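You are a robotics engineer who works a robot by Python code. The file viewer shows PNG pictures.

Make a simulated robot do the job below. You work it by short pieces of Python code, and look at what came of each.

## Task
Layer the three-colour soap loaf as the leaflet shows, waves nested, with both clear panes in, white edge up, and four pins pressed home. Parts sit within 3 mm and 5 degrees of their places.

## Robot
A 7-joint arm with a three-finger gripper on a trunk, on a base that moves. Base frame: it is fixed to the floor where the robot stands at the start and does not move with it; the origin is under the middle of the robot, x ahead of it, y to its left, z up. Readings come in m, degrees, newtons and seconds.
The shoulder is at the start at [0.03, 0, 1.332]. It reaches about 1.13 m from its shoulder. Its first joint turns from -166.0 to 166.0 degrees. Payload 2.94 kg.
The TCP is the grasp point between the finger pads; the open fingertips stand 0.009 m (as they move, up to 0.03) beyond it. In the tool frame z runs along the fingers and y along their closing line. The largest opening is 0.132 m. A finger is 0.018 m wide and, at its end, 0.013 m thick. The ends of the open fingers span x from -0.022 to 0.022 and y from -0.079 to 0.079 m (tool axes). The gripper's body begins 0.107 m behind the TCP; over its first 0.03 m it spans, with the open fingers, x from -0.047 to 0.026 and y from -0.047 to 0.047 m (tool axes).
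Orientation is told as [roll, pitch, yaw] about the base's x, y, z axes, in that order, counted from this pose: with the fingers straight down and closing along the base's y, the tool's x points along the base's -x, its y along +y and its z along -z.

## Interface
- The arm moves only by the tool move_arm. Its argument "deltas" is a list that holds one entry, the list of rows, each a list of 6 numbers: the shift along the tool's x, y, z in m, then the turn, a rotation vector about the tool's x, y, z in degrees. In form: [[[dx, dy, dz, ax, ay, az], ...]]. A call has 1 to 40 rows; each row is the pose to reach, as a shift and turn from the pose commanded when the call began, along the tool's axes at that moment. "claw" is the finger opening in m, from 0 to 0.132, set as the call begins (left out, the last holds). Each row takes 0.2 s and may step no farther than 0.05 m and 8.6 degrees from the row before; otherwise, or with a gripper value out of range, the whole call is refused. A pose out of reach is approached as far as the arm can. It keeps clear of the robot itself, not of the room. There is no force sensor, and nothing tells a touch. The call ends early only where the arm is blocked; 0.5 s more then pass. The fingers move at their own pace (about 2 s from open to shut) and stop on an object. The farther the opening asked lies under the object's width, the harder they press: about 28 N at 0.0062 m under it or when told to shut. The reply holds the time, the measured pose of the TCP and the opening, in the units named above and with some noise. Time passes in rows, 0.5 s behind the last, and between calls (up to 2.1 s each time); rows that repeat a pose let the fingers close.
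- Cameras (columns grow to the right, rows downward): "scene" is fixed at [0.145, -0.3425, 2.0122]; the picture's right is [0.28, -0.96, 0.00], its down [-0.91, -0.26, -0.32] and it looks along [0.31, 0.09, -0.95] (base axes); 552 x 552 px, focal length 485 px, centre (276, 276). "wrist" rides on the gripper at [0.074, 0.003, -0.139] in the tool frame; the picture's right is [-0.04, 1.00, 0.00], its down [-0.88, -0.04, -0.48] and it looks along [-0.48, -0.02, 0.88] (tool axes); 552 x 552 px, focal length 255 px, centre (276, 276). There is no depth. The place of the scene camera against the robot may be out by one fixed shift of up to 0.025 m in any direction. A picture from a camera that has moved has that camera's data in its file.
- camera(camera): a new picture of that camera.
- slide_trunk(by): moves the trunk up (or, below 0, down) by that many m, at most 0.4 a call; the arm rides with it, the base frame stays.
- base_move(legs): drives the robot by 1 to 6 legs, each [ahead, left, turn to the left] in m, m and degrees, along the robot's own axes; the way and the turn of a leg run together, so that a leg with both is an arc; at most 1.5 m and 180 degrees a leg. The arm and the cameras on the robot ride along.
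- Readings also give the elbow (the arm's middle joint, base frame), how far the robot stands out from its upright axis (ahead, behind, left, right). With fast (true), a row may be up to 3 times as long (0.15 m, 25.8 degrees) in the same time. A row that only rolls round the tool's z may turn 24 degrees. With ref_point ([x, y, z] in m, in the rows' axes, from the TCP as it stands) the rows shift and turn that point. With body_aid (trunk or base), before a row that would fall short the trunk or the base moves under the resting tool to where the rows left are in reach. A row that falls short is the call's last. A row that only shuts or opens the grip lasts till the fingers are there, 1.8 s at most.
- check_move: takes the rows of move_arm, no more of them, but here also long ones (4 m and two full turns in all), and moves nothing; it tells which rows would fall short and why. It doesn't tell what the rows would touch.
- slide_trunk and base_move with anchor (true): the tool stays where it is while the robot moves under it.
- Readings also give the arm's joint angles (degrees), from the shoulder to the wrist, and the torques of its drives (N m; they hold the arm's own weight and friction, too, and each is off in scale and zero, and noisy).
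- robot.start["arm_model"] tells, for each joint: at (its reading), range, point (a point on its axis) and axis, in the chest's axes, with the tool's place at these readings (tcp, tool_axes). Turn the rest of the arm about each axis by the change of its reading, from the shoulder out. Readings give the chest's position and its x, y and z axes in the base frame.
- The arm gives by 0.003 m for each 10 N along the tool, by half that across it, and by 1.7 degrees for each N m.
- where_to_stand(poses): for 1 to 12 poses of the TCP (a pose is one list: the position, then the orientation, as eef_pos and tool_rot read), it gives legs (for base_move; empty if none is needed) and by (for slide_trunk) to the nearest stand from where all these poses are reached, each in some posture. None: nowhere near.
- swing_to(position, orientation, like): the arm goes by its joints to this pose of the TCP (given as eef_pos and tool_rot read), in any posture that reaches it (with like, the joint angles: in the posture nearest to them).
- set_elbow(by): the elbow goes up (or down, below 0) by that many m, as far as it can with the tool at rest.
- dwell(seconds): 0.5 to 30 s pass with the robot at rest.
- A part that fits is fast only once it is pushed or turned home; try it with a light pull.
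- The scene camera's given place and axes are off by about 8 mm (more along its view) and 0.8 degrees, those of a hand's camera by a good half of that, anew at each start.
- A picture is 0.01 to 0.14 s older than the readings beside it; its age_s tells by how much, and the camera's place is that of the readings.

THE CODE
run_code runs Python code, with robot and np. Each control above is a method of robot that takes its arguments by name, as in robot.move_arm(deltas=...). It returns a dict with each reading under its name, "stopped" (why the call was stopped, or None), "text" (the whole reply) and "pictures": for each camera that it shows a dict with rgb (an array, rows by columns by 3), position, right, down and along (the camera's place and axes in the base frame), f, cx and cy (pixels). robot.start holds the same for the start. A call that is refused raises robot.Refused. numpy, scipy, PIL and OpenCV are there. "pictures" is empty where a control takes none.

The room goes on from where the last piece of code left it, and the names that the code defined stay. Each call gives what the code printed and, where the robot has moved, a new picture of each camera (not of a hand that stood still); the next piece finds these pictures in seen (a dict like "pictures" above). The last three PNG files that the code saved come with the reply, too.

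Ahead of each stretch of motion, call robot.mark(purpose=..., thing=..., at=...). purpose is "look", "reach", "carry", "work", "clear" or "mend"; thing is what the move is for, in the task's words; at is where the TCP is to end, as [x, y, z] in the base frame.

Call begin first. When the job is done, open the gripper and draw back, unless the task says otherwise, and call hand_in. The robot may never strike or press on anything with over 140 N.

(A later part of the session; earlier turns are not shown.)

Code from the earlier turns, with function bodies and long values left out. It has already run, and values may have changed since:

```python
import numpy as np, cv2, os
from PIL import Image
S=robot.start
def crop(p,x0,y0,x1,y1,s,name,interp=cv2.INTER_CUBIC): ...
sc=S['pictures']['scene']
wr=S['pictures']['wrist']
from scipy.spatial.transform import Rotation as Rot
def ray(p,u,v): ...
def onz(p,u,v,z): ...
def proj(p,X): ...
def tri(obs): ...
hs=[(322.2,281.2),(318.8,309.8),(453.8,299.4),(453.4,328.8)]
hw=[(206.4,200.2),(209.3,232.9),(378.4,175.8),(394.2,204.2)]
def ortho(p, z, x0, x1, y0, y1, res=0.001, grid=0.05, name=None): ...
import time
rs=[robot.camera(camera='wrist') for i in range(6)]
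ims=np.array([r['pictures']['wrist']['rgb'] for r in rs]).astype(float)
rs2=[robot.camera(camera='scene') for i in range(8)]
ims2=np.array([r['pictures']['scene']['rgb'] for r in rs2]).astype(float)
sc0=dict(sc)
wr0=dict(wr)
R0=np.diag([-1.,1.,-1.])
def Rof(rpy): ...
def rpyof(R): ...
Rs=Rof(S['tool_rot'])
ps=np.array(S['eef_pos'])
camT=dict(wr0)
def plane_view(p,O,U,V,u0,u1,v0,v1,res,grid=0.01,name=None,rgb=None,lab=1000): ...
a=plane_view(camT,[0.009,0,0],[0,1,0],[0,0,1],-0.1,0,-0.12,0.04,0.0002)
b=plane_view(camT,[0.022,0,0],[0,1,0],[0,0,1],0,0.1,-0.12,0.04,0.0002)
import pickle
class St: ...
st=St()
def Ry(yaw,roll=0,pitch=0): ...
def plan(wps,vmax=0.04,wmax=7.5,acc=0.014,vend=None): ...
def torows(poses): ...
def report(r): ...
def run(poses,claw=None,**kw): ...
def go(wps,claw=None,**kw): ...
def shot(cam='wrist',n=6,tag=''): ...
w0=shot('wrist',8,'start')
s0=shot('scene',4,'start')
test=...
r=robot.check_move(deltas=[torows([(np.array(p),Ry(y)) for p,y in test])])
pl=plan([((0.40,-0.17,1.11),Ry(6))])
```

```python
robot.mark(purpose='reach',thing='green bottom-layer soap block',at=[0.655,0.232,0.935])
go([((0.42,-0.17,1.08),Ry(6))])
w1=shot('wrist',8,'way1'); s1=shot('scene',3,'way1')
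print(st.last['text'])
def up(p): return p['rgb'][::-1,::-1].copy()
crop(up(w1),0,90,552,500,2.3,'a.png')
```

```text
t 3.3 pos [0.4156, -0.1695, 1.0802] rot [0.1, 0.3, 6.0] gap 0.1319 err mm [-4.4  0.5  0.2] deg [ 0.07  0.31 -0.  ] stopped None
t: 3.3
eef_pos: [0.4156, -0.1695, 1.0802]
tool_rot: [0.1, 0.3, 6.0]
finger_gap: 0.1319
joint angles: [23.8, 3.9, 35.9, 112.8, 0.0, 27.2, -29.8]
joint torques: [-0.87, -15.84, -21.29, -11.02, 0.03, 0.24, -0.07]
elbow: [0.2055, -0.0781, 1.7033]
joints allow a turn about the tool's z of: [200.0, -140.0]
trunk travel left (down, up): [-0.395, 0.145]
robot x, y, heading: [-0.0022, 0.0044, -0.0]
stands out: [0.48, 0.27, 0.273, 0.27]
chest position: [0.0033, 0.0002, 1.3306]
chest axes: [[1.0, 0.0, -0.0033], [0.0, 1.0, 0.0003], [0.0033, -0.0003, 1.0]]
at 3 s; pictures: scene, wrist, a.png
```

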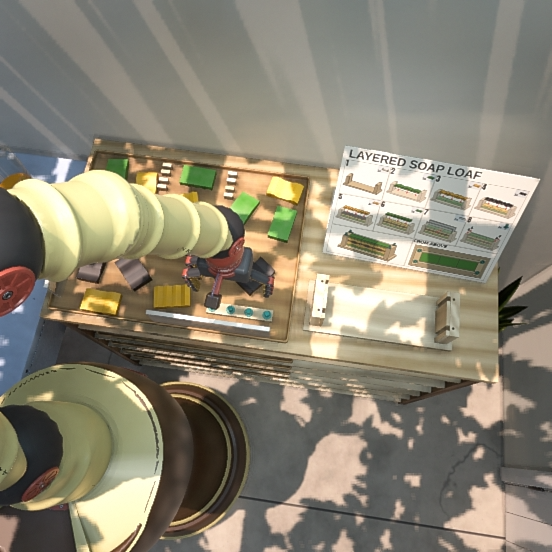

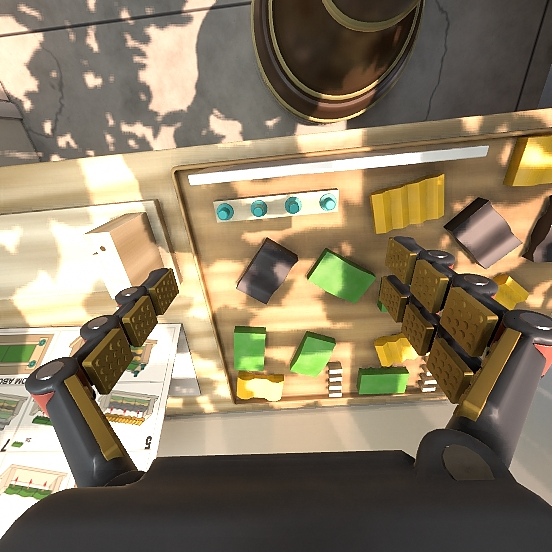

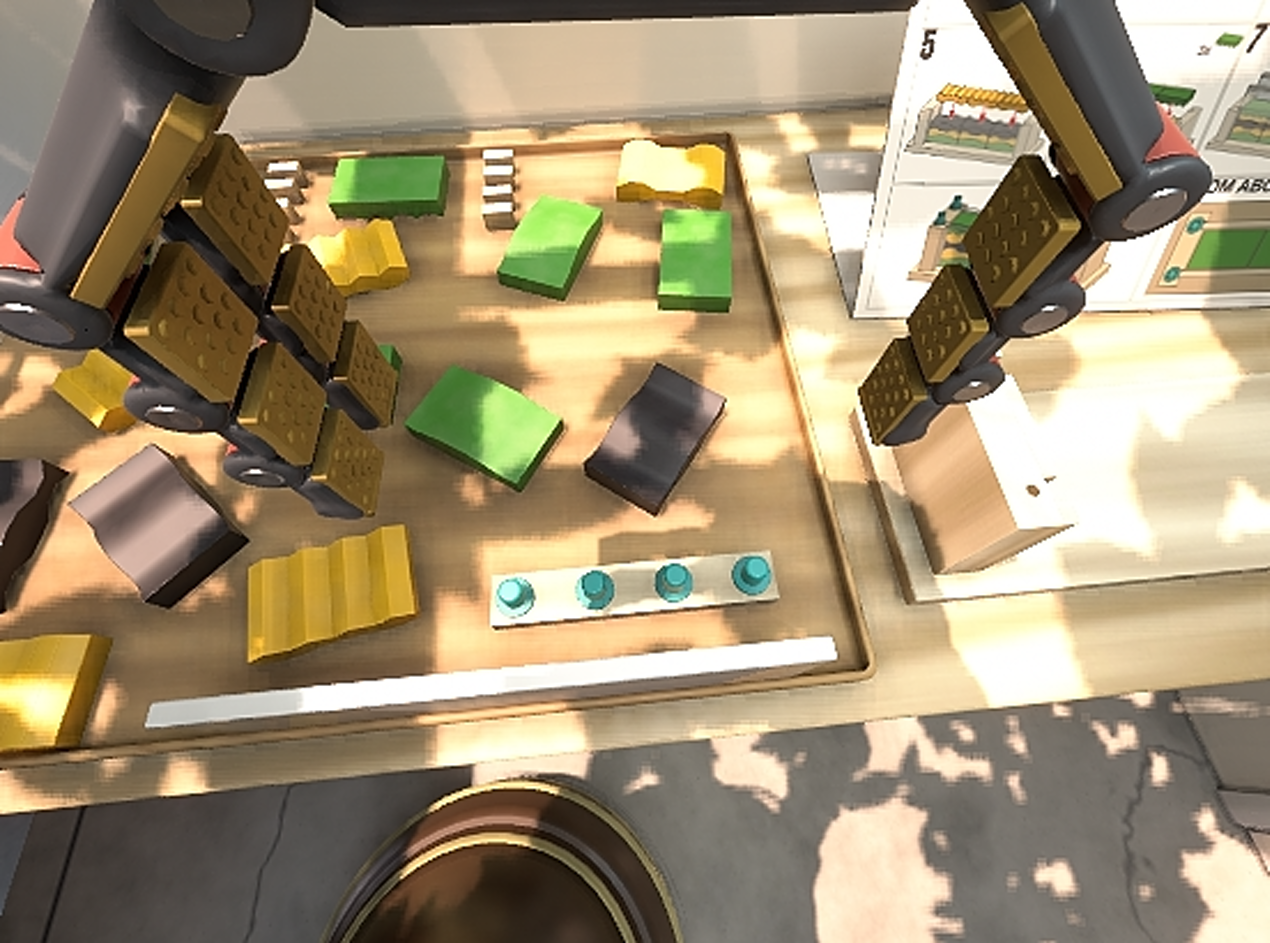

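```python
AM=S['arm_model']
def fk(q):
    T=np.eye(4)
    for i in range(7):
        a=np.array(AM['axis'][i]);a/=np.linalg.norm(a);pt=np.array(AM['point'][i])
        Rj=Rot.from_rotvec(a*np.radians(q[i]-AM['at'][i])).as_matrix()
        Tj=np.eye(4);Tj[:3,:3]=Rj;Tj[:3,3]=pt-Rj@pt
        T=T@Tj
    return T[:3,:3]@np.array(AM['tcp'])+T[:3,3], T[:3,:3]@np.array(AM['tool_axes']).T
def fkb(r):
    p,R=fk(r['joint angles']); C=np.array(r['chest axes']).T
    return C@p+np.array(r['chest position']),C@R
def camrel(v):
    r=v['r'];R=Rof(r['tool_rot']);p=np.array(r['eef_pos'])
    return R.T@(v['position']-p),R.T@v['along'],R.T@v['right']
for v in (w0,w1):
    p,R=fkb(v['r']); print(p,rpyof(R),v['r']['eef_pos'],v['r']['tool_rot'],camrel(v))
```

```text
[ 0.2754 -0.4425  1.1445] [ 0.0005 -0.0035  0.1006] [0.2791, -0.4451, 1.1429] [0.2, 0.1, 0.0] (array([ 0.0748,  0.0034, -0.1396]), array([-0.4746, -0.0235,  0.8799]), array([-0.0439,  0.9991,  0.003 ]))
[ 0.4124 -0.1658  1.0845] [-0.2057 -0.107   6.0007] [0.4156, -0.1695, 1.0802] [0.1, 0.3, 6.0] (array([ 0.0743,  0.0056, -0.1404]), array([-0.4784, -0.0232,  0.8779]), array([-0.0441,  0.999 ,  0.0024]))
at 3 s; pictures: none, as the robot has not moved
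```

```python
def Rc(v): return np.c_[v['right'],v['down'],v['along']]
print(np.degrees(Rot.from_matrix(Rc(w1)@Rc(w0).T).as_rotvec()), w1['position']-Ry(6)@[0.074,0.003,-0.139], w0['position']-Ry(0)@[0.074,0.003,-0.139])
go([((0.54,0.10,1.06),Ry(13))])
w2=shot('wrist',8,'way2'); s2=shot('scene',3,'way2')
print(st.last['text'])
print(np.degrees(Rot.from_matrix(Rc(w2)@Rc(w0).T).as_rotvec()), w2['position']-Ry(13)@[0.074,0.003,-0.139],camrel(w2),fkb(st.last)[0])
crop(up(w2),0,90,552,552,2.3,'a.png')
```

```text
[-0.0748 -0.0517  5.9923] [ 0.4158 -0.1671  1.082 ] [ 0.2785 -0.4452  1.1436]
t 6.7 pos [0.5371, 0.099, 1.0615] rot [-0.3, 0.2, 12.9] gap 0.1319 err mm [-2.9 -1.   1.5] deg [-0.34  0.13 -0.1 ] stopped None
t: 6.7
eef_pos: [0.5371, 0.099, 1.0615]
tool_rot: [-0.3, 0.2, 12.9]
finger_gap: 0.1319
joint angles: [-11.1, 16.0, 33.6, 98.4, -0.5, 31.9, -1.4]
joint torques: [-0.87, -20.74, -24.43, -11.94, 0.1, 0.29, -0.1]
elbow: [0.2832, 0.05, 1.6577]
joints allow a turn about the tool's z of: [170.0, -170.0]
trunk travel left (down, up): [-0.395, 0.145]
robot x, y, heading: [-0.0022, 0.0044, -0.0]
stands out: [0.598, 0.27, 0.277, 0.27]
chest position: [0.0062, 0.0028, 1.3313]
chest axes: [[1.0, 0.0, -0.0046], [0.0, 1.0, -0.0017], [0.0046, 0.0017, 1.0]]
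[-0.3052 -0.021  12.9259] [0.5399 0.1012 1.0614] (array([ 0.0713,  0.0037, -0.1387]), array([-0.4759, -0.0203,  0.8793]), array([-0.0435,  0.9991, -0.0005])) [0.5364 0.1025 1.063 ]
at 7 s; pictures: scene, wrist, a.png
```

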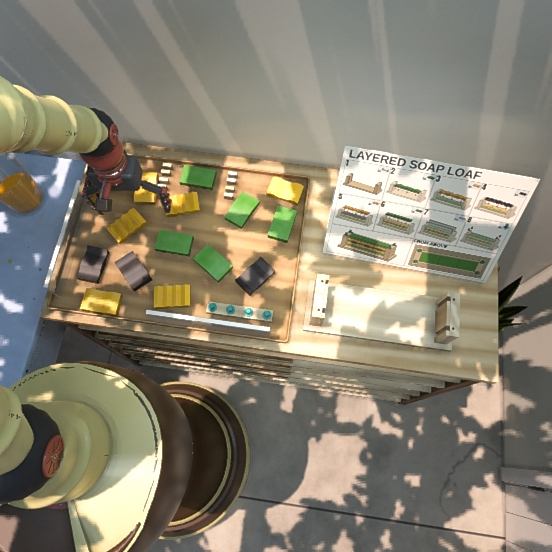

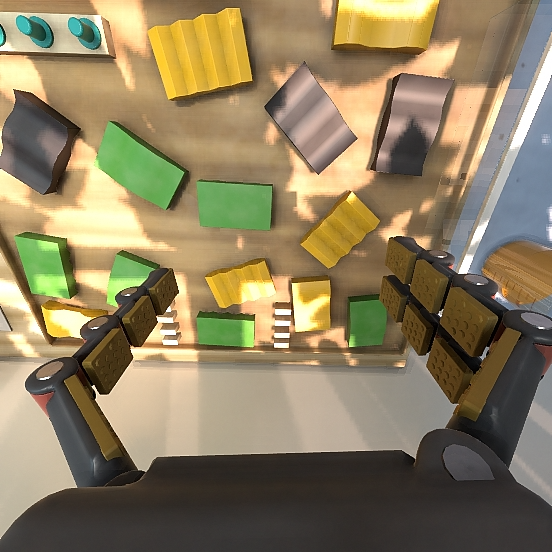

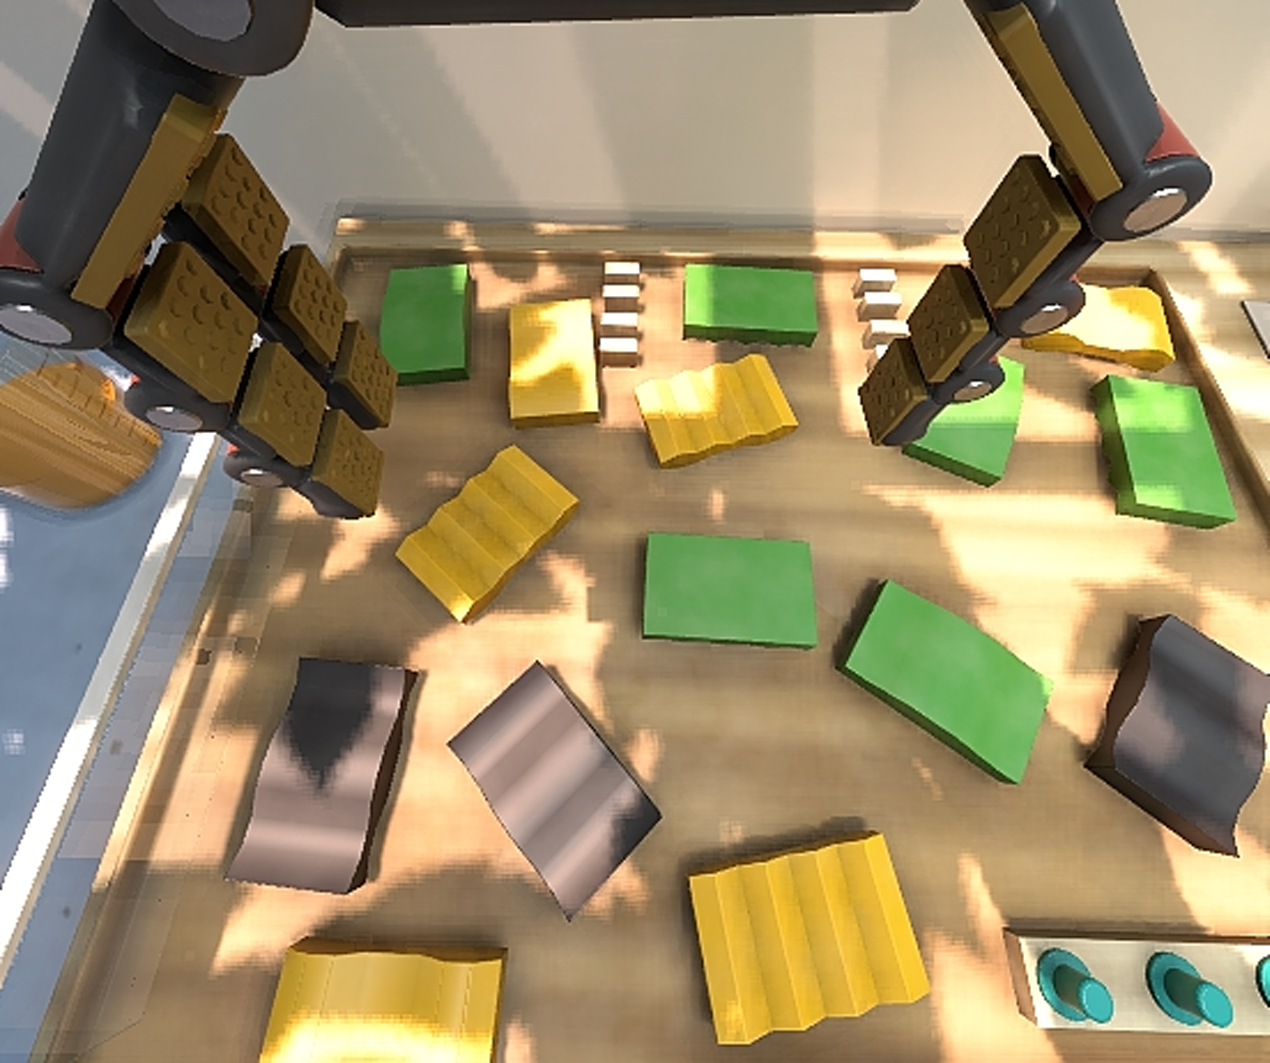

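```python
zf=0.897
box=(0.27,0.80,-0.33,0.33)
oo=[ortho(v,zf,*box,0.001,grid=0) for v in (s1,w0,w1,w2)]
Image.fromarray(np.vstack([np.hstack(oo[:2]),np.hstack(oo[2:])])).save('a.png')
```

```text
at 7 s; pictures: a.png
```

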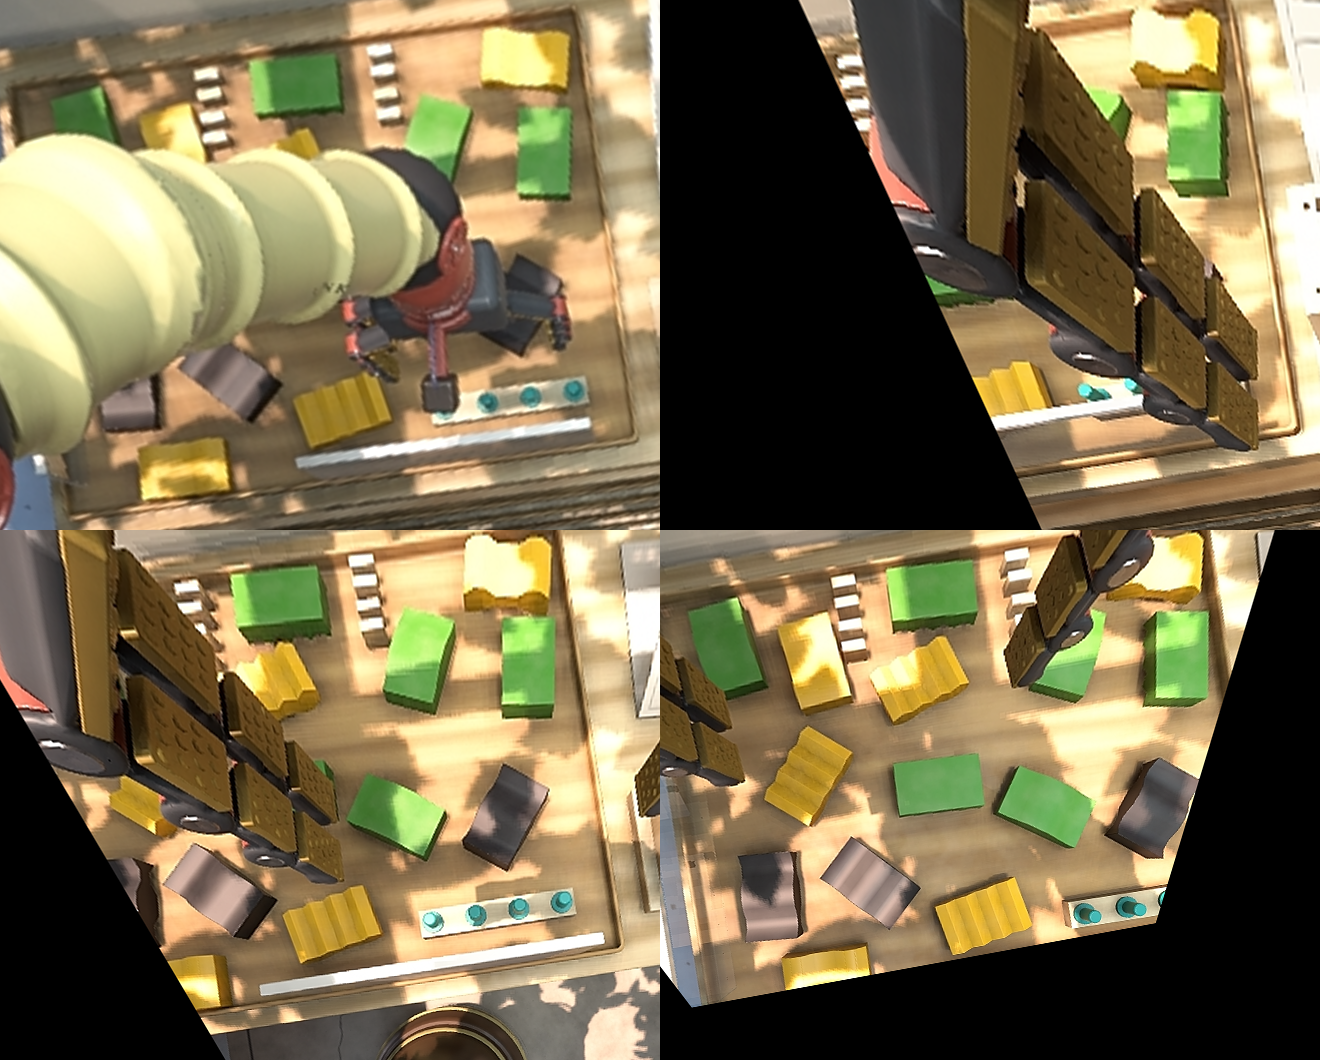

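```python
def zoom(v,X,half=40,s=6,rot=True,label=None):
    u,vv=proj(v,np.array(X))[0]; u=int(u);vv=int(vv)
    pad=cv2.copyMakeBorder(v['rgb'],200,200,200,200,cv2.BORDER_CONSTANT)
    c=pad[vv+200-half:vv+200+half,u+200-half:u+200+half]
    c=cv2.resize(c,None,fx=s,fy=s,interpolation=cv2.INTER_CUBIC)
    if rot and v['cam']=='wrist': c=c[::-1,::-1].copy()
    return c
def tile(ims,nc,name):
    h=max(i.shape[0] for i in ims);w=max(i.shape[1] for i in ims)
    nr=(len(ims)+nc-1)//nc; o=np.zeros((nr*h,nc*w,3),np.uint8)
    for k,i in enumerate(ims): o[k//nc*h:k//nc*h+i.shape[0],k%nc*w:k%nc*w+i.shape[1]]=i
    Image.fromarray(o).save(name)
tile([zoom(w1,(0.73,-0.2,0.91),33,9),zoom(w1,(0.705,0.025,0.91),33,9),zoom(w2,(0.705,0.025,0.91),33,9),zoom(w2,(0.62,0.04,0.91),37,8)],2,'a.png')
tile([zoom(w2,(0.49,-0.19,0.91),60,5),zoom(w2,(0.41,0.195,0.91),60,5),zoom(w2,(0.49,-0.085,0.91),60,5),zoom(w1,(0.42,0.093,0.91),50,6)],2,'b.png')
```

```text
at 7 s; pictures: a.png, b.png
```

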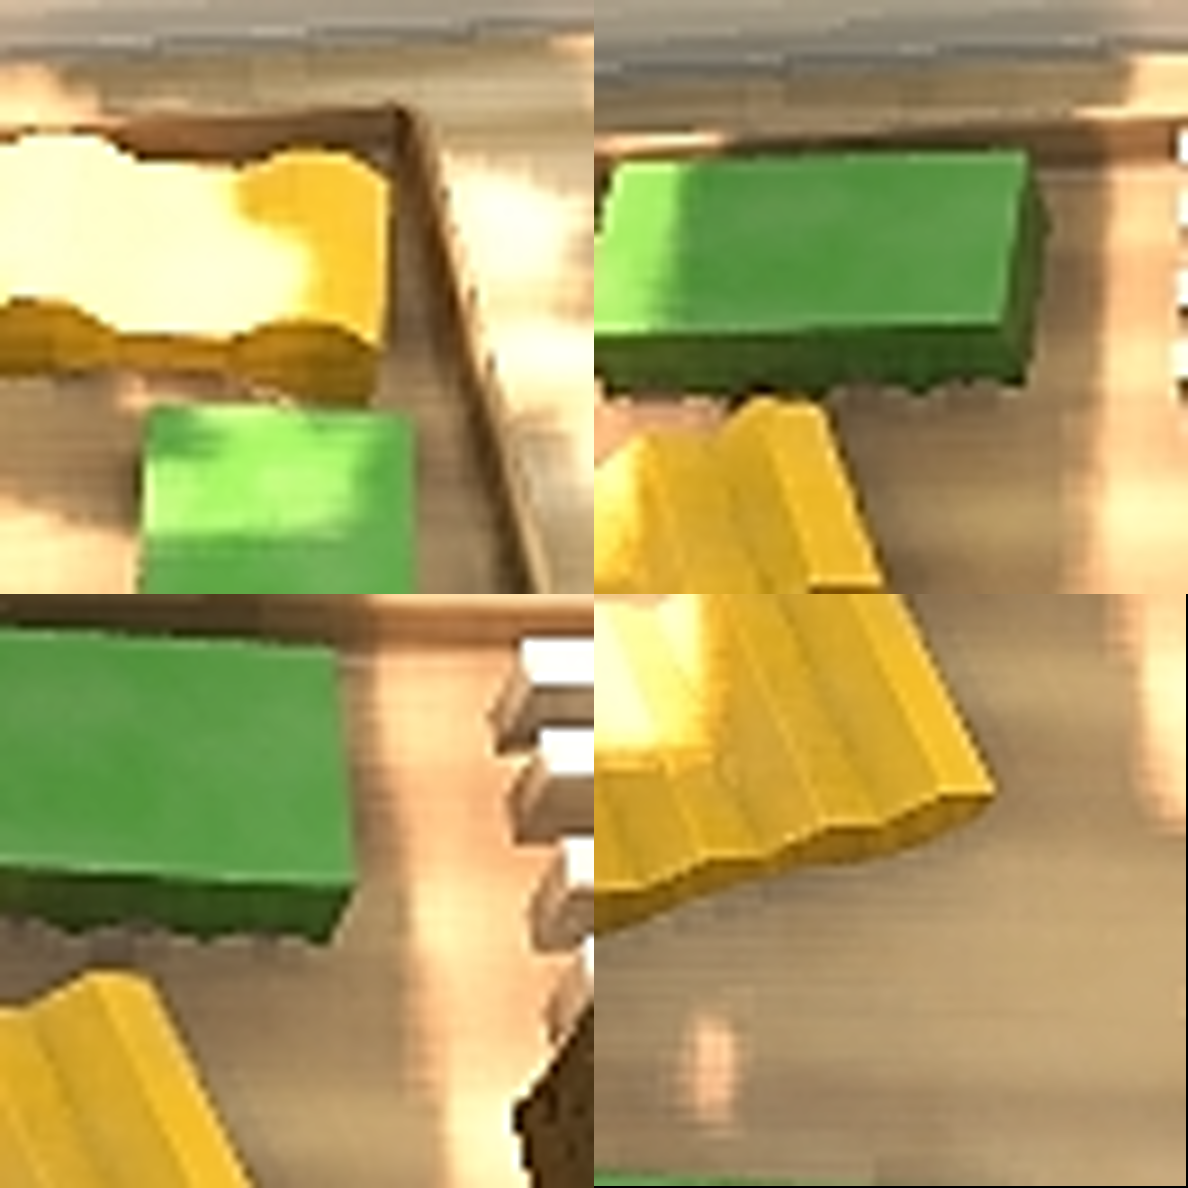

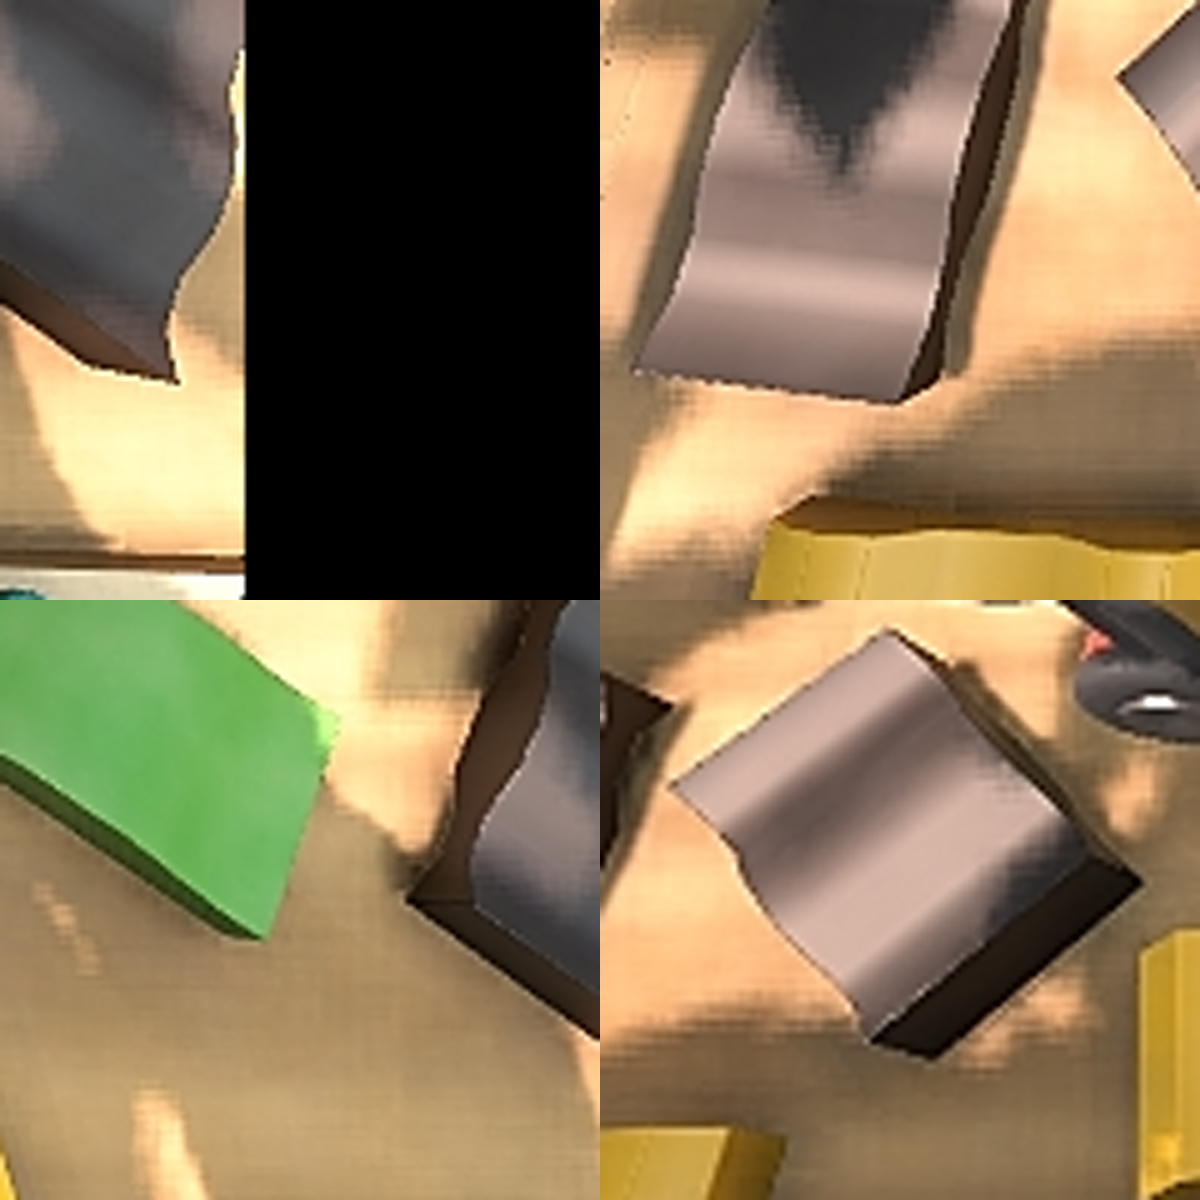

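```python
from scipy.optimize import least_squares
def W_(x,y): return (552-x/2.3,552-(90+y/2.3))
def S_(x,y): return (40+x/4,130+y/4)
obs={}
def add(vn,f,name,pts):
    for i,q in enumerate(pts):
        if q is not None: obs.setdefault((name,i),[]).append((vn,f(*q)))
add('w1',W_,'G5b',[(663,209),(731,211),(730,297),(657,295)])
add('w1',W_,'G5a',[(338,158),(445,156),(441,198),(329,200)])
add('w1',W_,'C',[(455,365),(563,424),None,(406,428)])
add('w1',W_,'Y4c',[(248,567),(404,524),(414,611),(248,660)])
add('w1',W_,'pin',[(513,592),(594,584),(675,576),(756,570)])
add('w2',W_,'pin',[(1094,1002),(1215,1005)])
add('w2',W_,'G5b',[(1108,376),(1194,381),(1236,521),(1146,513)])
add('w2',W_,'G5a',[(686,264),(815,272),(818,332),(685,323)])
add('w2',W_,'G5c',[(648,532),(809,541),(817,647),(644,639)])
add('w2',W_,'C',[(888,580),(1053,684),(1018,783),(846,667)])
add('w2',W_,'Y4c',[(690,877),(879,832),(929,997),(720,1043)])
add('s',S_,'G5b',[(950,301),(1027,319),(992,433),(912,420)])
add('s',S_,'G5a',[(575,139),(705,157),(690,222),(559,208)])
add('s',S_,'G5c',[(478,400),(613,421),(596,487),(460,471)])
add('s',S_,'C',[(672,458),(770,545),(714,600),(613,515)])
add('s',S_,'Y4c',[(456,624),(600,617),(600,702),(456,710)])
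add('s',lambda x,y:(x,y),'hole',hs); add('w0',lambda x,y:(552-x,552-y),'hole',hw)
add('w1',W_,'hole',[None,(1032,490)])
add('w0',lambda x,y:(552-x/5,552-120-y/5),'G5b',[(742,221),(864,222),(830,362),(702,365)])
VV=dict(w0=w0,w1=w1,w2=w2,s=s0)
def adj(v,d):
    o=dict(v); R=Rot.from_rotvec(d[3:]).as_matrix()
    o['position']=v['position']+d[:3]
    for k in('right','down','along'): o[k]=R@v[k]
    return o
keys=list(obs); names=list(VV)
X0=np.array([tri([(VV[n],*q) for n,q in obs[k]])[0] for k in keys])
def res(x):
    D=x[:24].reshape(4,6); m=x[24:27]; X=x[27:].reshape(-1,3); r=[]
    cs={}
    for i,n in enumerate(names):
        d=D[i].copy()
        if n!='s': d[3:]+=Rc(VV[n])@m
        cs[n]=adj(VV[n],d)
        r+=list(D[i,:3]/(0.001 if n!='s' else 0.02))+list(D[i,3:]/np.radians(0.1 if n!='s' else 1))
    r+=list(m/np.radians(0.5))
    for k,P in zip(keys,X):
        for n,q in obs[k]: r+=list((proj(cs[n],P)[0]-q)/0.4)
    return np.array(r)
sol=least_squares(res,np.r_[np.zeros(27),X0.ravel()],loss='soft_l1',x_scale=0.001)
x=sol.x; print(x[:24].reshape(4,6)*[1000,1000,1000,57.3,57.3,57.3],np.degrees(x[24:27]),np.std(sol.fun))
for k,P in zip(keys,x[27:].reshape(-1,3)): print(k,P)
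ba0=x.copy()
```

```text
[[ 0.0263  0.2167  0.0843  0.0099 -0.0145  0.0098]
 [ 0.2295 -0.5296 -0.2907 -0.0183  0.0146 -0.018 ]
 [-0.2705  0.2613  0.1624  0.006   0.0011 -0.0085]
 [ 4.5814  1.3755 19.3975  0.1668 -0.4015  0.2725]] [ 0.0425 -0.2219  0.5019] 1.1573648043309102
('G5b', 0) [ 0.7216 -0.1758  0.8882]
('G5b', 1) [ 0.7248 -0.23    0.8859]
('G5b', 2) [ 0.6336 -0.2282  0.8866]
('G5b', 3) [ 0.6293 -0.1761  0.8907]
('G5a', 0) [0.7665 0.1017 0.8905]
('G5a', 1) [0.776  0.0118 0.8895]
('G5a', 2) [0.7283 0.0069 0.885 ]
('G5a', 3) [0.7163 0.0954 0.8886]
('C', 0) [ 0.567  -0.0357  0.8818]
('C', 1) [ 0.5276 -0.1156  0.8813]
('C', 3) [ 0.5181 -0.013   0.8817]
('Y4c', 0) [0.4204 0.0544 0.8857]
('Y4c', 1) [ 0.4509 -0.0279  0.8826]
('Y4c', 2) [ 0.3985 -0.0463  0.884 ]
('Y4c', 3) [0.3706 0.0361 0.8853]
('pin', 0) [ 0.4106 -0.1027  0.898 ]
('pin', 1) [ 0.4176 -0.1468  0.8999]
('pin', 2) [ 0.2841 -0.1596  1.4494]
('pin', 3) [ 0.3206 -0.157   1.3   ]
('G5c', 0) [0.5692 0.0969 0.8871]
('G5c', 1) [0.5799 0.0085 0.8859]
('G5c', 2) [0.5256 0.002  0.8839]
('G5c', 3) [0.5136 0.0897 0.8878]
('C', 2) [ 0.4812 -0.0924  0.8824]
('hole', 0) [ 0.5216 -0.3425  0.9692]
('hole', 1) [ 0.4547 -0.3517  0.9672]
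('hole', 2) [ 0.5632 -0.6415  0.9697]
('hole', 3) [ 0.4954 -0.6515  0.9697]
at 7 s; pictures: none, as the robot has not moved
```

```python
def camsof(x):
    D=x[:24].reshape(4,6); m=x[24:27]; cs={}
    for i,n in enumerate(names):
        d=D[i].copy()
        if n!='s': d[3:]+=Rc(VV[n])@m
        cs[n]=adj(VV[n],d)
    return cs
cs=camsof(ba0)
s2a=dict(cs['s']); s2a['rgb']=s2['rgb']
zf=0.870
box=(0.29,0.85,-0.36,0.36)
oo=[ortho(v,zf,*box,0.0011,grid=0) for v in (s2a,cs['w0'],cs['w1'],cs['w2'])]
Image.fromarray(np.vstack([np.hstack(oo[:2]),np.hstack(oo[2:])])).save('a.png')
o=ortho(cs['s'],0.886,0.25,0.85,-0.35,0.40,0.0006,name='b.png')
```

```text
at 7 s; pictures: a.png, b.png
```

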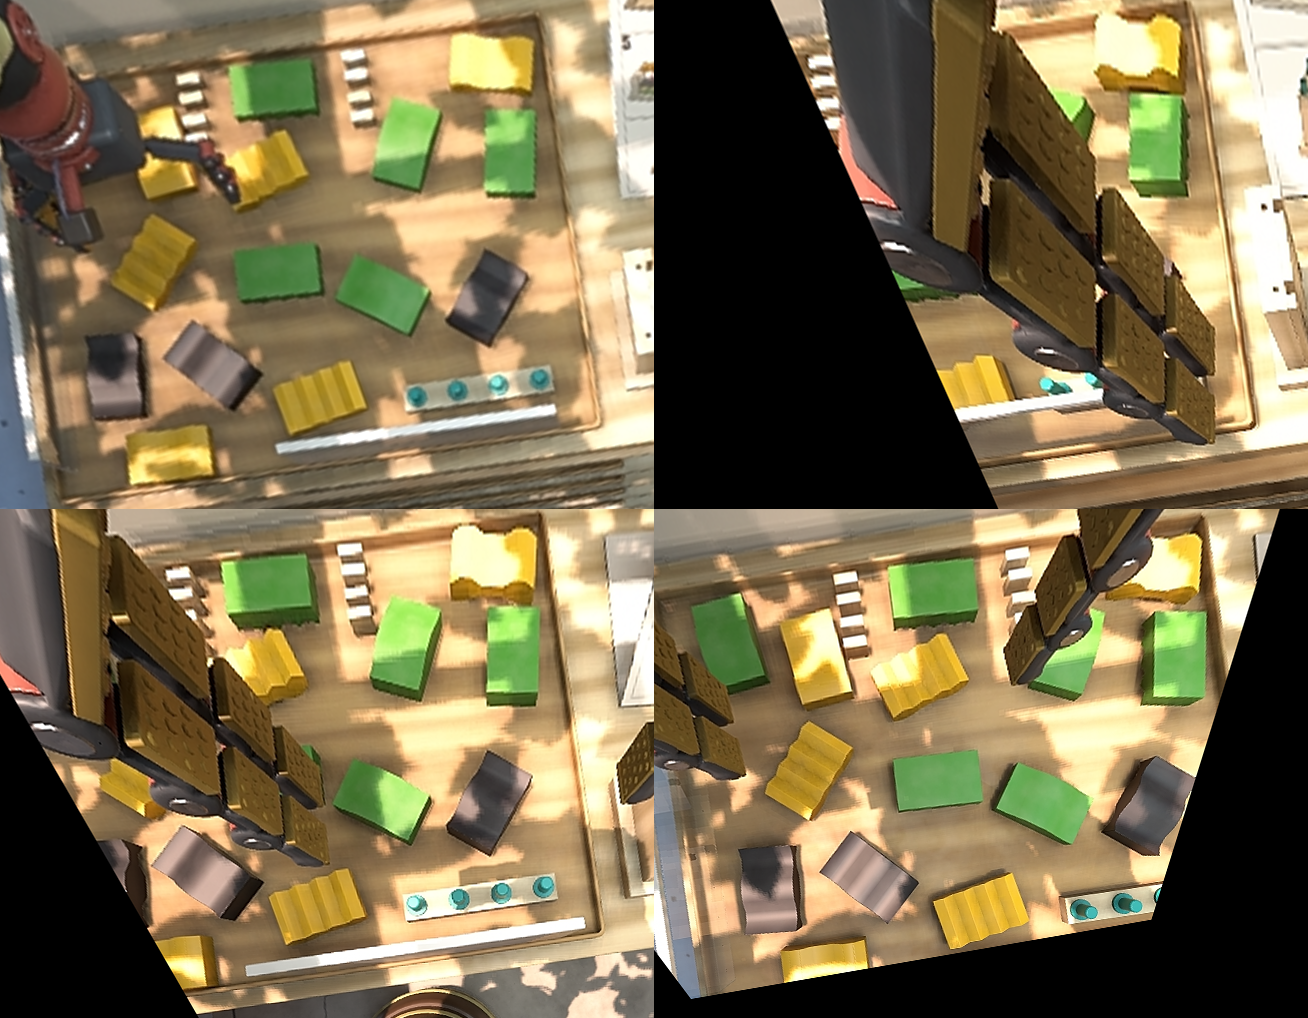

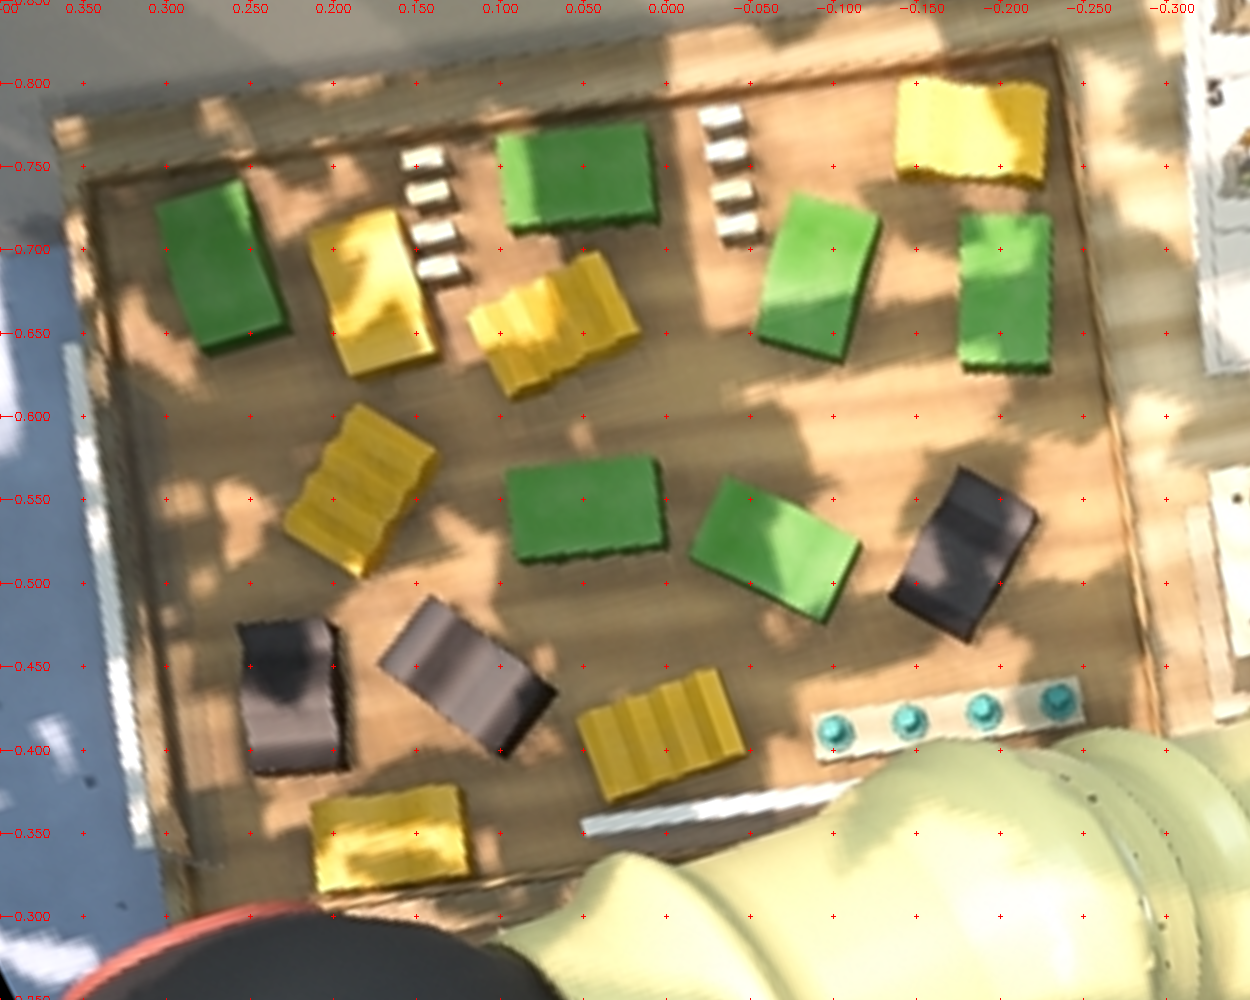

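```python
from scipy.ndimage import map_coordinates, gaussian_filter, gaussian_filter1d
def o2w(px): return np.array([0.85-px[1]*0.0006,0.40-px[0]*0.0006])
BL={ 'G1a':(1,(222,265),17.5),'G1b':(1,(820,277),-13.5),'G1c':(1,(776,548),62.5),
 'Y2a':(2,(374,292),15.6),'Y2b':(2,(971,128),88),'Y2c':(2,(390,837),96),
 'D3a':(3,(292,695),2),'D3b':(3,(467,676),52.7),'D3c':(3,(963,553),-29),
 'Y4a':(4,(360,489),-31.5),'Y4b':(4,(554,322),116),'Y4c':(4,(661,735),109),
 'G5a':(5,(576,173),94),'G5b':(5,(1005,288),0),'G5c':(5,(584,505),95)}
P=dict(L=0.090,W=0.054,zf=0.870,T1=0.012,T2=0.017,T3=0.013,T4=0.010,T5=0.017,a4=0.004,mrx=0,mry=0,mrz=0,mtx=0,mty=0,mtz=0)
NK=10
ks=np.linspace(0,1,NK+1)
init={1:0.003*(1+np.cos(np.pi*ks)),2:np.array([-2,-2,-2,-1.5,1,3,4,4.3,3.7,2,0])*1e-3,3:np.array([2,2,1.5,0.5,-1.5,-3,-4,-4.2,-3.6,-2,0])*1e-3}
for k in (1,2,3):
    for j in range(NK): P['f%d_%d'%(k,j)]=init[k][j]
for n,(k,px,a) in BL.items():
    c=o2w(px); P[n+'x'],P[n+'y'],P[n+'a']=c[0],c[1],np.radians(a)
P['mrx'],P['mry'],P['mrz']=ba0[24:27]
def prof(P,k,u):  # u = 2 s / L
    u=np.abs(u)
    if k in(0,5): return 0*u
    if k==4: return P['a4']*(1-np.abs((u*2%1)*2-1))
    return np.interp(u,ks,[P['f%d_%d'%(k,j)] for j in range(NK)]+[0])
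def Rz(a): c,s=np.cos(a),np.sin(a); return np.array([[c,-s,0],[s,c,0],[0,0,1.]])
class Block:
    def __init__(s,name,k): s.name=name; s.k=k; s.mode='tray'
    def frame(s,P):   # origin: middle, at the level of the bottom of the ends
        n=s.name
        if s.mode=='tray':
            z=P['zf']-prof(P,s.k-1,ks).min()+P.get(n+'dz',0)
            return np.array([P[n+'x'],P[n+'y'],z]),Rz(P[n+'a'])
        R=Rz(P[n+'a'])@Rot.from_rotvec([P.get(n+'r',0),P.get(n+'p',0),0]).as_matrix()
        return np.array([P[n+'x'],P[n+'y'],P[n+'z']]),R
    def local(s,P):
        L,W=P['L'],P['W']; u=np.linspace(-0.95,0.95,39); t=np.linspace(-0.85,0.85,15); E=[];T=[]
        top=lambda u:prof(P,s.k,u)+P['T%d'%s.k]; bot=lambda u:prof(P,s.k-1,u)
        for f in(top,bot):
            for sg in(-1,1):
                E.append(np.c_[u*L/2,np.full(len(u),sg*W/2),f(u)]); T.append(np.c_[np.full(len(u),0.02*L/2),0*u,f(u+.01)-f(u-.01)])
                E.append(np.c_[np.full(len(t),sg*L/2),t*W/2,np.full(len(t),f(np.array([1.]))[0])]); T.append(np.tile([0,1.,0],(len(t),1)))
        h=np.array([.3,.5,.7])*P['T%d'%s.k]
        for a in(-1,1):
            for b in(-1,1): E.append(np.c_[np.full(3,a*L/2),np.full(3,b*W/2),h]); T.append(np.tile([0,0,1.],(3,1)))
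        return np.vstack(E),np.vstack(T)
    def geom(s,P):
        o,R=s.frame(P); E,T=s.local(P); return E@R.T+o,T@R.T
    def inside(s,P,X,m=0.00015):
        o,R=s.frame(P); Y=(X-o)@R; u=np.clip(2*Y[...,0]/P['L'],-1,1)
        return (np.abs(Y[...,0])<P['L']/2-m)&(np.abs(Y[...,1])<P['W']/2-m)&(Y[...,2]>prof(P,s.k-1,u)+m)&(Y[...,2]<prof(P,s.k,u)+P['T%d'%s.k]-m)
OB={n:Block(n,v[0]) for n,v in BL.items()}
CT=dict(position=np.array([0.074,0.0034,-0.1396]),R=Rc(camT))
def camof(P,v):
    n='v%d'%v['idx'] if v['cam']=='wrist' else 'sc'
    d=np.array([P.get(n+k,0) for k in('tx','ty','tz','rx','ry','rz')])
    if v['cam']=='wrist':
        d[3:]+=Rc(v)@[P['mrx'],P['mry'],P['mrz']]
        d[:3]+=Rc(v)@CT['R'].T@[P['mtx'],P['mty'],P['mtz']]
    return adj(v,d)
for k,val in zip(('tx','ty','tz','rx','ry','rz'),ba0[18:24]): P['sc'+k]=val
def feat(v):
    if 'F' not in v:
        I=v['rgb'].astype(np.float32); Lg=np.log(I+25)
        F=np.dstack([(Lg[...,0]-Lg[...,1])*1.5,(Lg[...,2]-Lg[...,1])*1.0,Lg.mean(2)*0.6])
        v['F']=F
    return v['F']
def polymask(polys,dil=0):
    m=np.zeros((552,552),np.uint8)
    for p in polys: cv2.fillPoly(m,[np.array(p,np.int32)],1)
    if dil: m=cv2.dilate(m,np.ones((2*dil+1,2*dil+1),np.uint8))
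    return m>0
open_mask=polymask([[(0,500),(75,485),(25,385),(30,362),(70,355),(80,318),(115,310),(118,288),(150,268),(175,265),(181,292),(160,322),(135,365),(100,398),(140,470),(155,455),(415,448),(435,428),(455,426),(458,405),(425,375),(425,355),(405,345),(378,300),(386,236),(415,235),(455,252),(500,280),(500,305),(552,310),(552,552),(0,552)]],2)
for v in(w0,w1,w2): v['mask']=open_mask
s0['mask']=polymask([[(0,305),(120,312),(130,320),(225,316),(420,330),(420,552),(0,552)]],1)
s1['mask']=polymask([[(0,175),(100,166),(245,205),(280,270),(275,300),(220,312),(180,275),(0,300)]],2)
s2['mask']=polymask([[(0,70),(120,115),(175,200),(170,218),(85,215)]],2)
def visible(P,c,X,objs,far=0.12):
    d=c['position']-X; d/=np.linalg.norm(d,axis=1)[:,None]
    ts=np.r_[np.arange(0.0008,0.01,0.0008),np.arange(0.01,far,0.002)]
    Q=X[:,None,:]+d[:,None,:]*ts[None,:,None]
    occ=np.zeros(len(X),bool)
    for o in objs: occ|=o.inside(P,Q).any(1)
    return ~occ
def measure(P,v,ob,objs,rng=4,thr=0.035,sig=0.5):
    c=camof(P,v); X,T=ob.geom(P); uv=proj(c,X); zc=(X-c['position'])@c['along']
    T=T/np.linalg.norm(T,axis=1)[:,None]
    t2=proj(c,X+T*1e-3)-uv; tl=np.linalg.norm(t2,axis=1); t2/=tl[:,None]+1e-9; nrm=np.c_[-t2[:,1],t2[:,0]]
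    ok=(zc>0.02)&(uv.min(1)>3)&(uv.max(1)<549)&(tl>0.25e-3*c['f']/np.maximum(zc,0.02))
    ii=np.where(ok)[0]
    if len(ii) and 'mask' in v: ii=ii[~v['mask'][uv[ii,1].astype(int),uv[ii,0].astype(int)]]
    if len(ii): ii=ii[visible(P,c,X[ii],objs)]
    if len(ii)==0: return None
    F=feat(v); ds=np.arange(-rng-1,rng+1.01,0.25); pr=0
    for a in(-1,0,1):
        q=uv[ii,None,:]+ds[None,:,None]*nrm[ii,None,:]+a*0.7*t2[ii,None,:]-0.5
        pr=pr+np.stack([map_coordinates(F[...,k],[q[...,1],q[...,0]],order=1,mode='nearest') for k in range(F.shape[2])],-1)/3
    g=np.linalg.norm(gaussian_filter1d(pr,sig*4,axis=1,order=1)*4,axis=2)
    pk=np.zeros_like(g,bool); pk[:,4:-4]=(g[:,4:-4]>=g[:,3:-5])&(g[:,4:-4]>g[:,5:-3])&(g[:,4:-4]>thr)
    sc_=np.where(pk,np.sqrt(g)*np.exp(-0.5*(ds/(0.55*rng))**2),0); j=sc_.argmax(1); good=sc_.max(1)>0
    j=np.clip(j,1,len(ds)-2); r=np.arange(len(ii)); a,b,cc=g[r,j-1],g[r,j],g[r,j+1]
    off=ds[j]+0.25*0.5*(a-cc)/np.minimum(a-2*b+cc,-1e-9)
    # skip samples with another model edge close by on the normal
    dd=uv[ii][None]-uv[ii][:,None]; dn=np.abs((dd*nrm[ii][:,None]).sum(2)); dt=np.abs((dd*t2[ii][:,None]).sum(2))
    far3=np.linalg.norm(X[ii][None]-X[ii][:,None],axis=2)
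    amb=((dn<1.6)&(dt<1.5)&(far3>0.0045+2.5*zc[ii][:,None]/c['f'])).any(1)
    good&=~amb
    ii=ii[good]
    if len(ii)==0: return None
    return dict(v=v,ob=ob,ii=ii,uv=uv[ii]+off[good,None]*nrm[ii],n=nrm[ii])
def solve(P,ms,free,pri={},extra=None,sig=0.6,nfev=12):
    P=dict(P)
    for k in free: P.setdefault(k,0.)
    def rs(x):
        Q=dict(P); Q.update(zip(free,x)); cams={}; geo={}; r=[]
        for m in ms:
            i=m['v']['idx']
            if i not in cams: cams[i]=camof(Q,m['v'])
            if id(m['ob']) not in geo: geo[id(m['ob'])]=m['ob'].geom(Q)[0]
            e=((proj(cams[i],geo[id(m['ob'])][m['ii']])-m['uv'])*m['n']).sum(1)/sig*m.get('w',1)
            r.append(np.sign(e)*np.sqrt(np.log1p(e*e))*0.6)
        r.append(np.array([(Q[k]-mu)/s for k,(mu,s) in pri.items() if k in Q]))
        if extra: r.append(extra(Q))
        return np.concatenate(r)
    so=least_squares(rs,[P[k] for k in free],x_scale=1e-3,diff_step=None,max_nfev=nfev)
    P.update(zip(free,so.x)); solve.last=so
    return P
def draw(P,v,obs_,objs,box=None,s=3,ms=None,rot=True):
    c=camof(P,v)
    if box is None:
        uv=np.vstack([proj(c,o.geom(P)[0]) for o in obs_]); box=np.clip(np.r_[uv.min(0)-12,uv.max(0)+12],0,552).astype(int)
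    x0,y0,x1,y1=box
    if s is None: s=min(10,1100/max(x1-x0,y1-y0))
    im=cv2.resize(v['rgb'][y0:y1,x0:x1],None,fx=s,fy=s,interpolation=cv2.INTER_CUBIC)
    for o in obs_:
        X=o.geom(P)[0]; X=X[((X-c['position'])@c['along'])>0.02]
        if not len(X): continue
        X=X[visible(P,c,X,objs)]
        for q in (proj(c,X)-(x0,y0))*s-0.5: cv2.circle(im,(int(round(q[0])),int(round(q[1]))),1,(255,0,0),-1)
    if rot and v['cam']=='wrist': im=im[::-1,::-1].copy()
    return im
objs=list(OB.values())
views=[w0,w1,w2,s0,s2]
def campri(vs,t=0.001,r=0.1):
    pr={}
    for v in vs:
        if v['cam']=='wrist':
            for k in 'xyz': pr['v%dt%s'%(v['idx'],k)]=(0,t); pr['v%dr%s'%(v['idx'],k)]=(0,np.radians(r))
    return pr
t0=time.time()
for it,rng in enumerate([5,4,3,2.5]):
    ms=[m for v in views for o in objs for m in [measure(P,v,o,objs,rng if v['cam']=='wrist' else max(2,rng*0.6))] if m]
    free=[n+k for n in OB for k in 'xya']+['L','W','zf','T1','T2','T3','T4','T5','a4','mrx','mry','mrz']+['sc'+k for k in('tx','ty','tz','rx','ry','rz')]
    pri=campri(views); free+=list(pri)
    pri.update({k:(0,np.radians(0.5)) for k in('mrx','mry','mrz')}); pri.update({'sct'+k:(0,0.02) for k in 'xyz'})
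    if it>=1:
        for k in (1,2,3):
            for j in range(NK): free.append('f%d_%d'%(k,j)); pri[free[-1]]=(init[k][j],0.003)
    P=solve(P,ms,free,pri,nfev=6)
    print(it,sum(len(m['ii']) for m in ms),solve.last.cost,time.time()-t0)
print({k:round(P[k]*1000,1) for k in free if k[:3] not in OB})
Image.fromarray(draw(P,w2,objs,objs,(0,0,480,370),2.7)).save('a.png')
Image.fromarray(draw(P,w1,objs,objs,(200,120,552,420),3.5)).save('b.png')
Image.fromarray(draw(P,s0,objs,objs,(70,150,310,320),5)).save('c.png')
```

```text
Traceback (most recent call last):
  File "code15", line 149, in <module>
    ms=[m for v in views for o in objs for m in [measure(P,v,o,objs,rng if v['cam']=='wrist' else max(2,rng*0.6))] if m]
                                                 ~~~~~~~^^^^^^^^^^^^^^^^^^^^^^^^^^^^^^^^^^^^^^^^^^^^^^^^^^^^^^^^^
  File "code15", line 83, in measure
    c=camof(P,v); X,T=ob.geom(P); uv=proj(c,X); zc=(X-c['position'])@c['along']
  File "code15", line 55, in camof
    d[3:]+=Rc(v)@[P['mrx'],P['mry'],P['mrz']]
numpy._core._exceptions._UFuncOutputCastingError: Cannot cast ufunc 'add' output from dtype('float64') to dtype('int64') with casting rule 'same_kind'
at 7 s; pictures: none, as the robot has not moved
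```

```python
def camof(P,v):
    n='v%d'%v['idx'] if v['cam']=='wrist' else 'sc'
    d=np.array([P.get(n+k,0) for k in('tx','ty','tz','rx','ry','rz')],float)
    if v['cam']=='wrist':
        d[3:]+=Rc(v)@[P['mrx'],P['mry'],P['mrz']]
        d[:3]+=Rc(v)@CT['R'].T@[P['mtx'],P['mty'],P['mtz']]
    return adj(v,d)
t0=time.time()
for it,rng in enumerate([5,4,3,2.5]):
    ms=[m for v in views for o in objs for m in [measure(P,v,o,objs,rng if v['cam']=='wrist' else max(2,rng*0.6))] if m]
    free=[n+k for n in OB for k in 'xya']+['L','W','zf','T1','T2','T3','T4','T5','a4','mrx','mry','mrz']+['sc'+k for k in('tx','ty','tz','rx','ry','rz')]
    pri=campri(views); free+=list(pri)
    pri.update({k:(0,np.radians(0.5)) for k in('mrx','mry','mrz')}); pri.update({'sct'+k:(0,0.02) for k in 'xyz'})
    if it>=1:
        for k in (1,2,3):
            for j in range(NK): free.append('f%d_%d'%(k,j)); pri[free[-1]]=(init[k][j],0.003)
    P=solve(P,ms,free,pri,nfev=6)
    print(it,sum(len(m['ii']) for m in ms),solve.last.cost,time.time()-t0)
print({k:round(float(P[k])*1000,1) for k in free if k[:3] not in OB})
Image.fromarray(draw(P,w2,objs,objs,(0,0,480,370),2.7)).save('a.png')
Image.fromarray(draw(P,w1,objs,objs,(200,120,552,420),3.5)).save('b.png')
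Image.fromarray(draw(P,s0,objs,objs,(70,150,310,320),5)).save('c.png')
```

```text
0 7193 709.5236119607532 15.963887453079224
1 7158 364.23252157338584 34.523508071899414
2 7227 320.6159091588726 47.62814378738403
3 7234 306.98888375636903 56.50082540512085
{'L': 88.7, 'W': 53.7, 'zf': 869.7, 'T1': 14.5, 'T2': 15.0, 'T3': 19.9, 'T4': 8.9, 'T5': 17.5, 'a4': 4.6, 'mrx': 4.9, 'mry': -7.8, 'mrz': 10.1, 'sctx': 11.9, 'scty': 9.5, 'sctz': 24.3, 'scrx': -4.8, 'scry': 0.1, 'scrz': 2.9, 'v0tx': 0.4, 'v0rx': 1.2, 'v0ty': 0.2, 'v0ry': -0.8, 'v0tz': 0.5, 'v0rz': 0.2, 'v2tx': 0.3, 'v2rx': 0.1, 'v2ty': -0.4, 'v2ry': 0.2, 'v2tz': 0.2, 'v2rz': -0.4, 'v4tx': -0.4, 'v4rx': -1.6, 'v4ty': 0.2, 'v4ry': 0.8, 'v4tz': -0.7, 'v4rz': -0.5, 'f1_0': 6.0, 'f1_1': 6.0, 'f1_2': 5.6, 'f1_3': 5.0, 'f1_4': 3.7, 'f1_5': 2.7, 'f1_6': 1.3, 'f1_7': 0.2, 'f1_8': 0.0, 'f1_9': 0.1, 'f2_0': -0.3, 'f2_1': -0.1, 'f2_2': -0.2, 'f2_3': 0.7, 'f2_4': 3.1, 'f2_5': 5.2, 'f2_6': 5.4, 'f2_7': 5.8, 'f2_8': 4.5, 'f2_9': 2.2, 'f3_0': 1.1, 'f3_1': 0.4, 'f3_2': 0.2, 'f3_3': -1.2, 'f3_4': -3.3, 'f3_5': -4.9, 'f3_6': -4.9, 'f3_7': -6.4, 'f3_8': -4.0, 'f3_9': -1.6}
at 7 s; pictures: a.png, b.png, c.png
```

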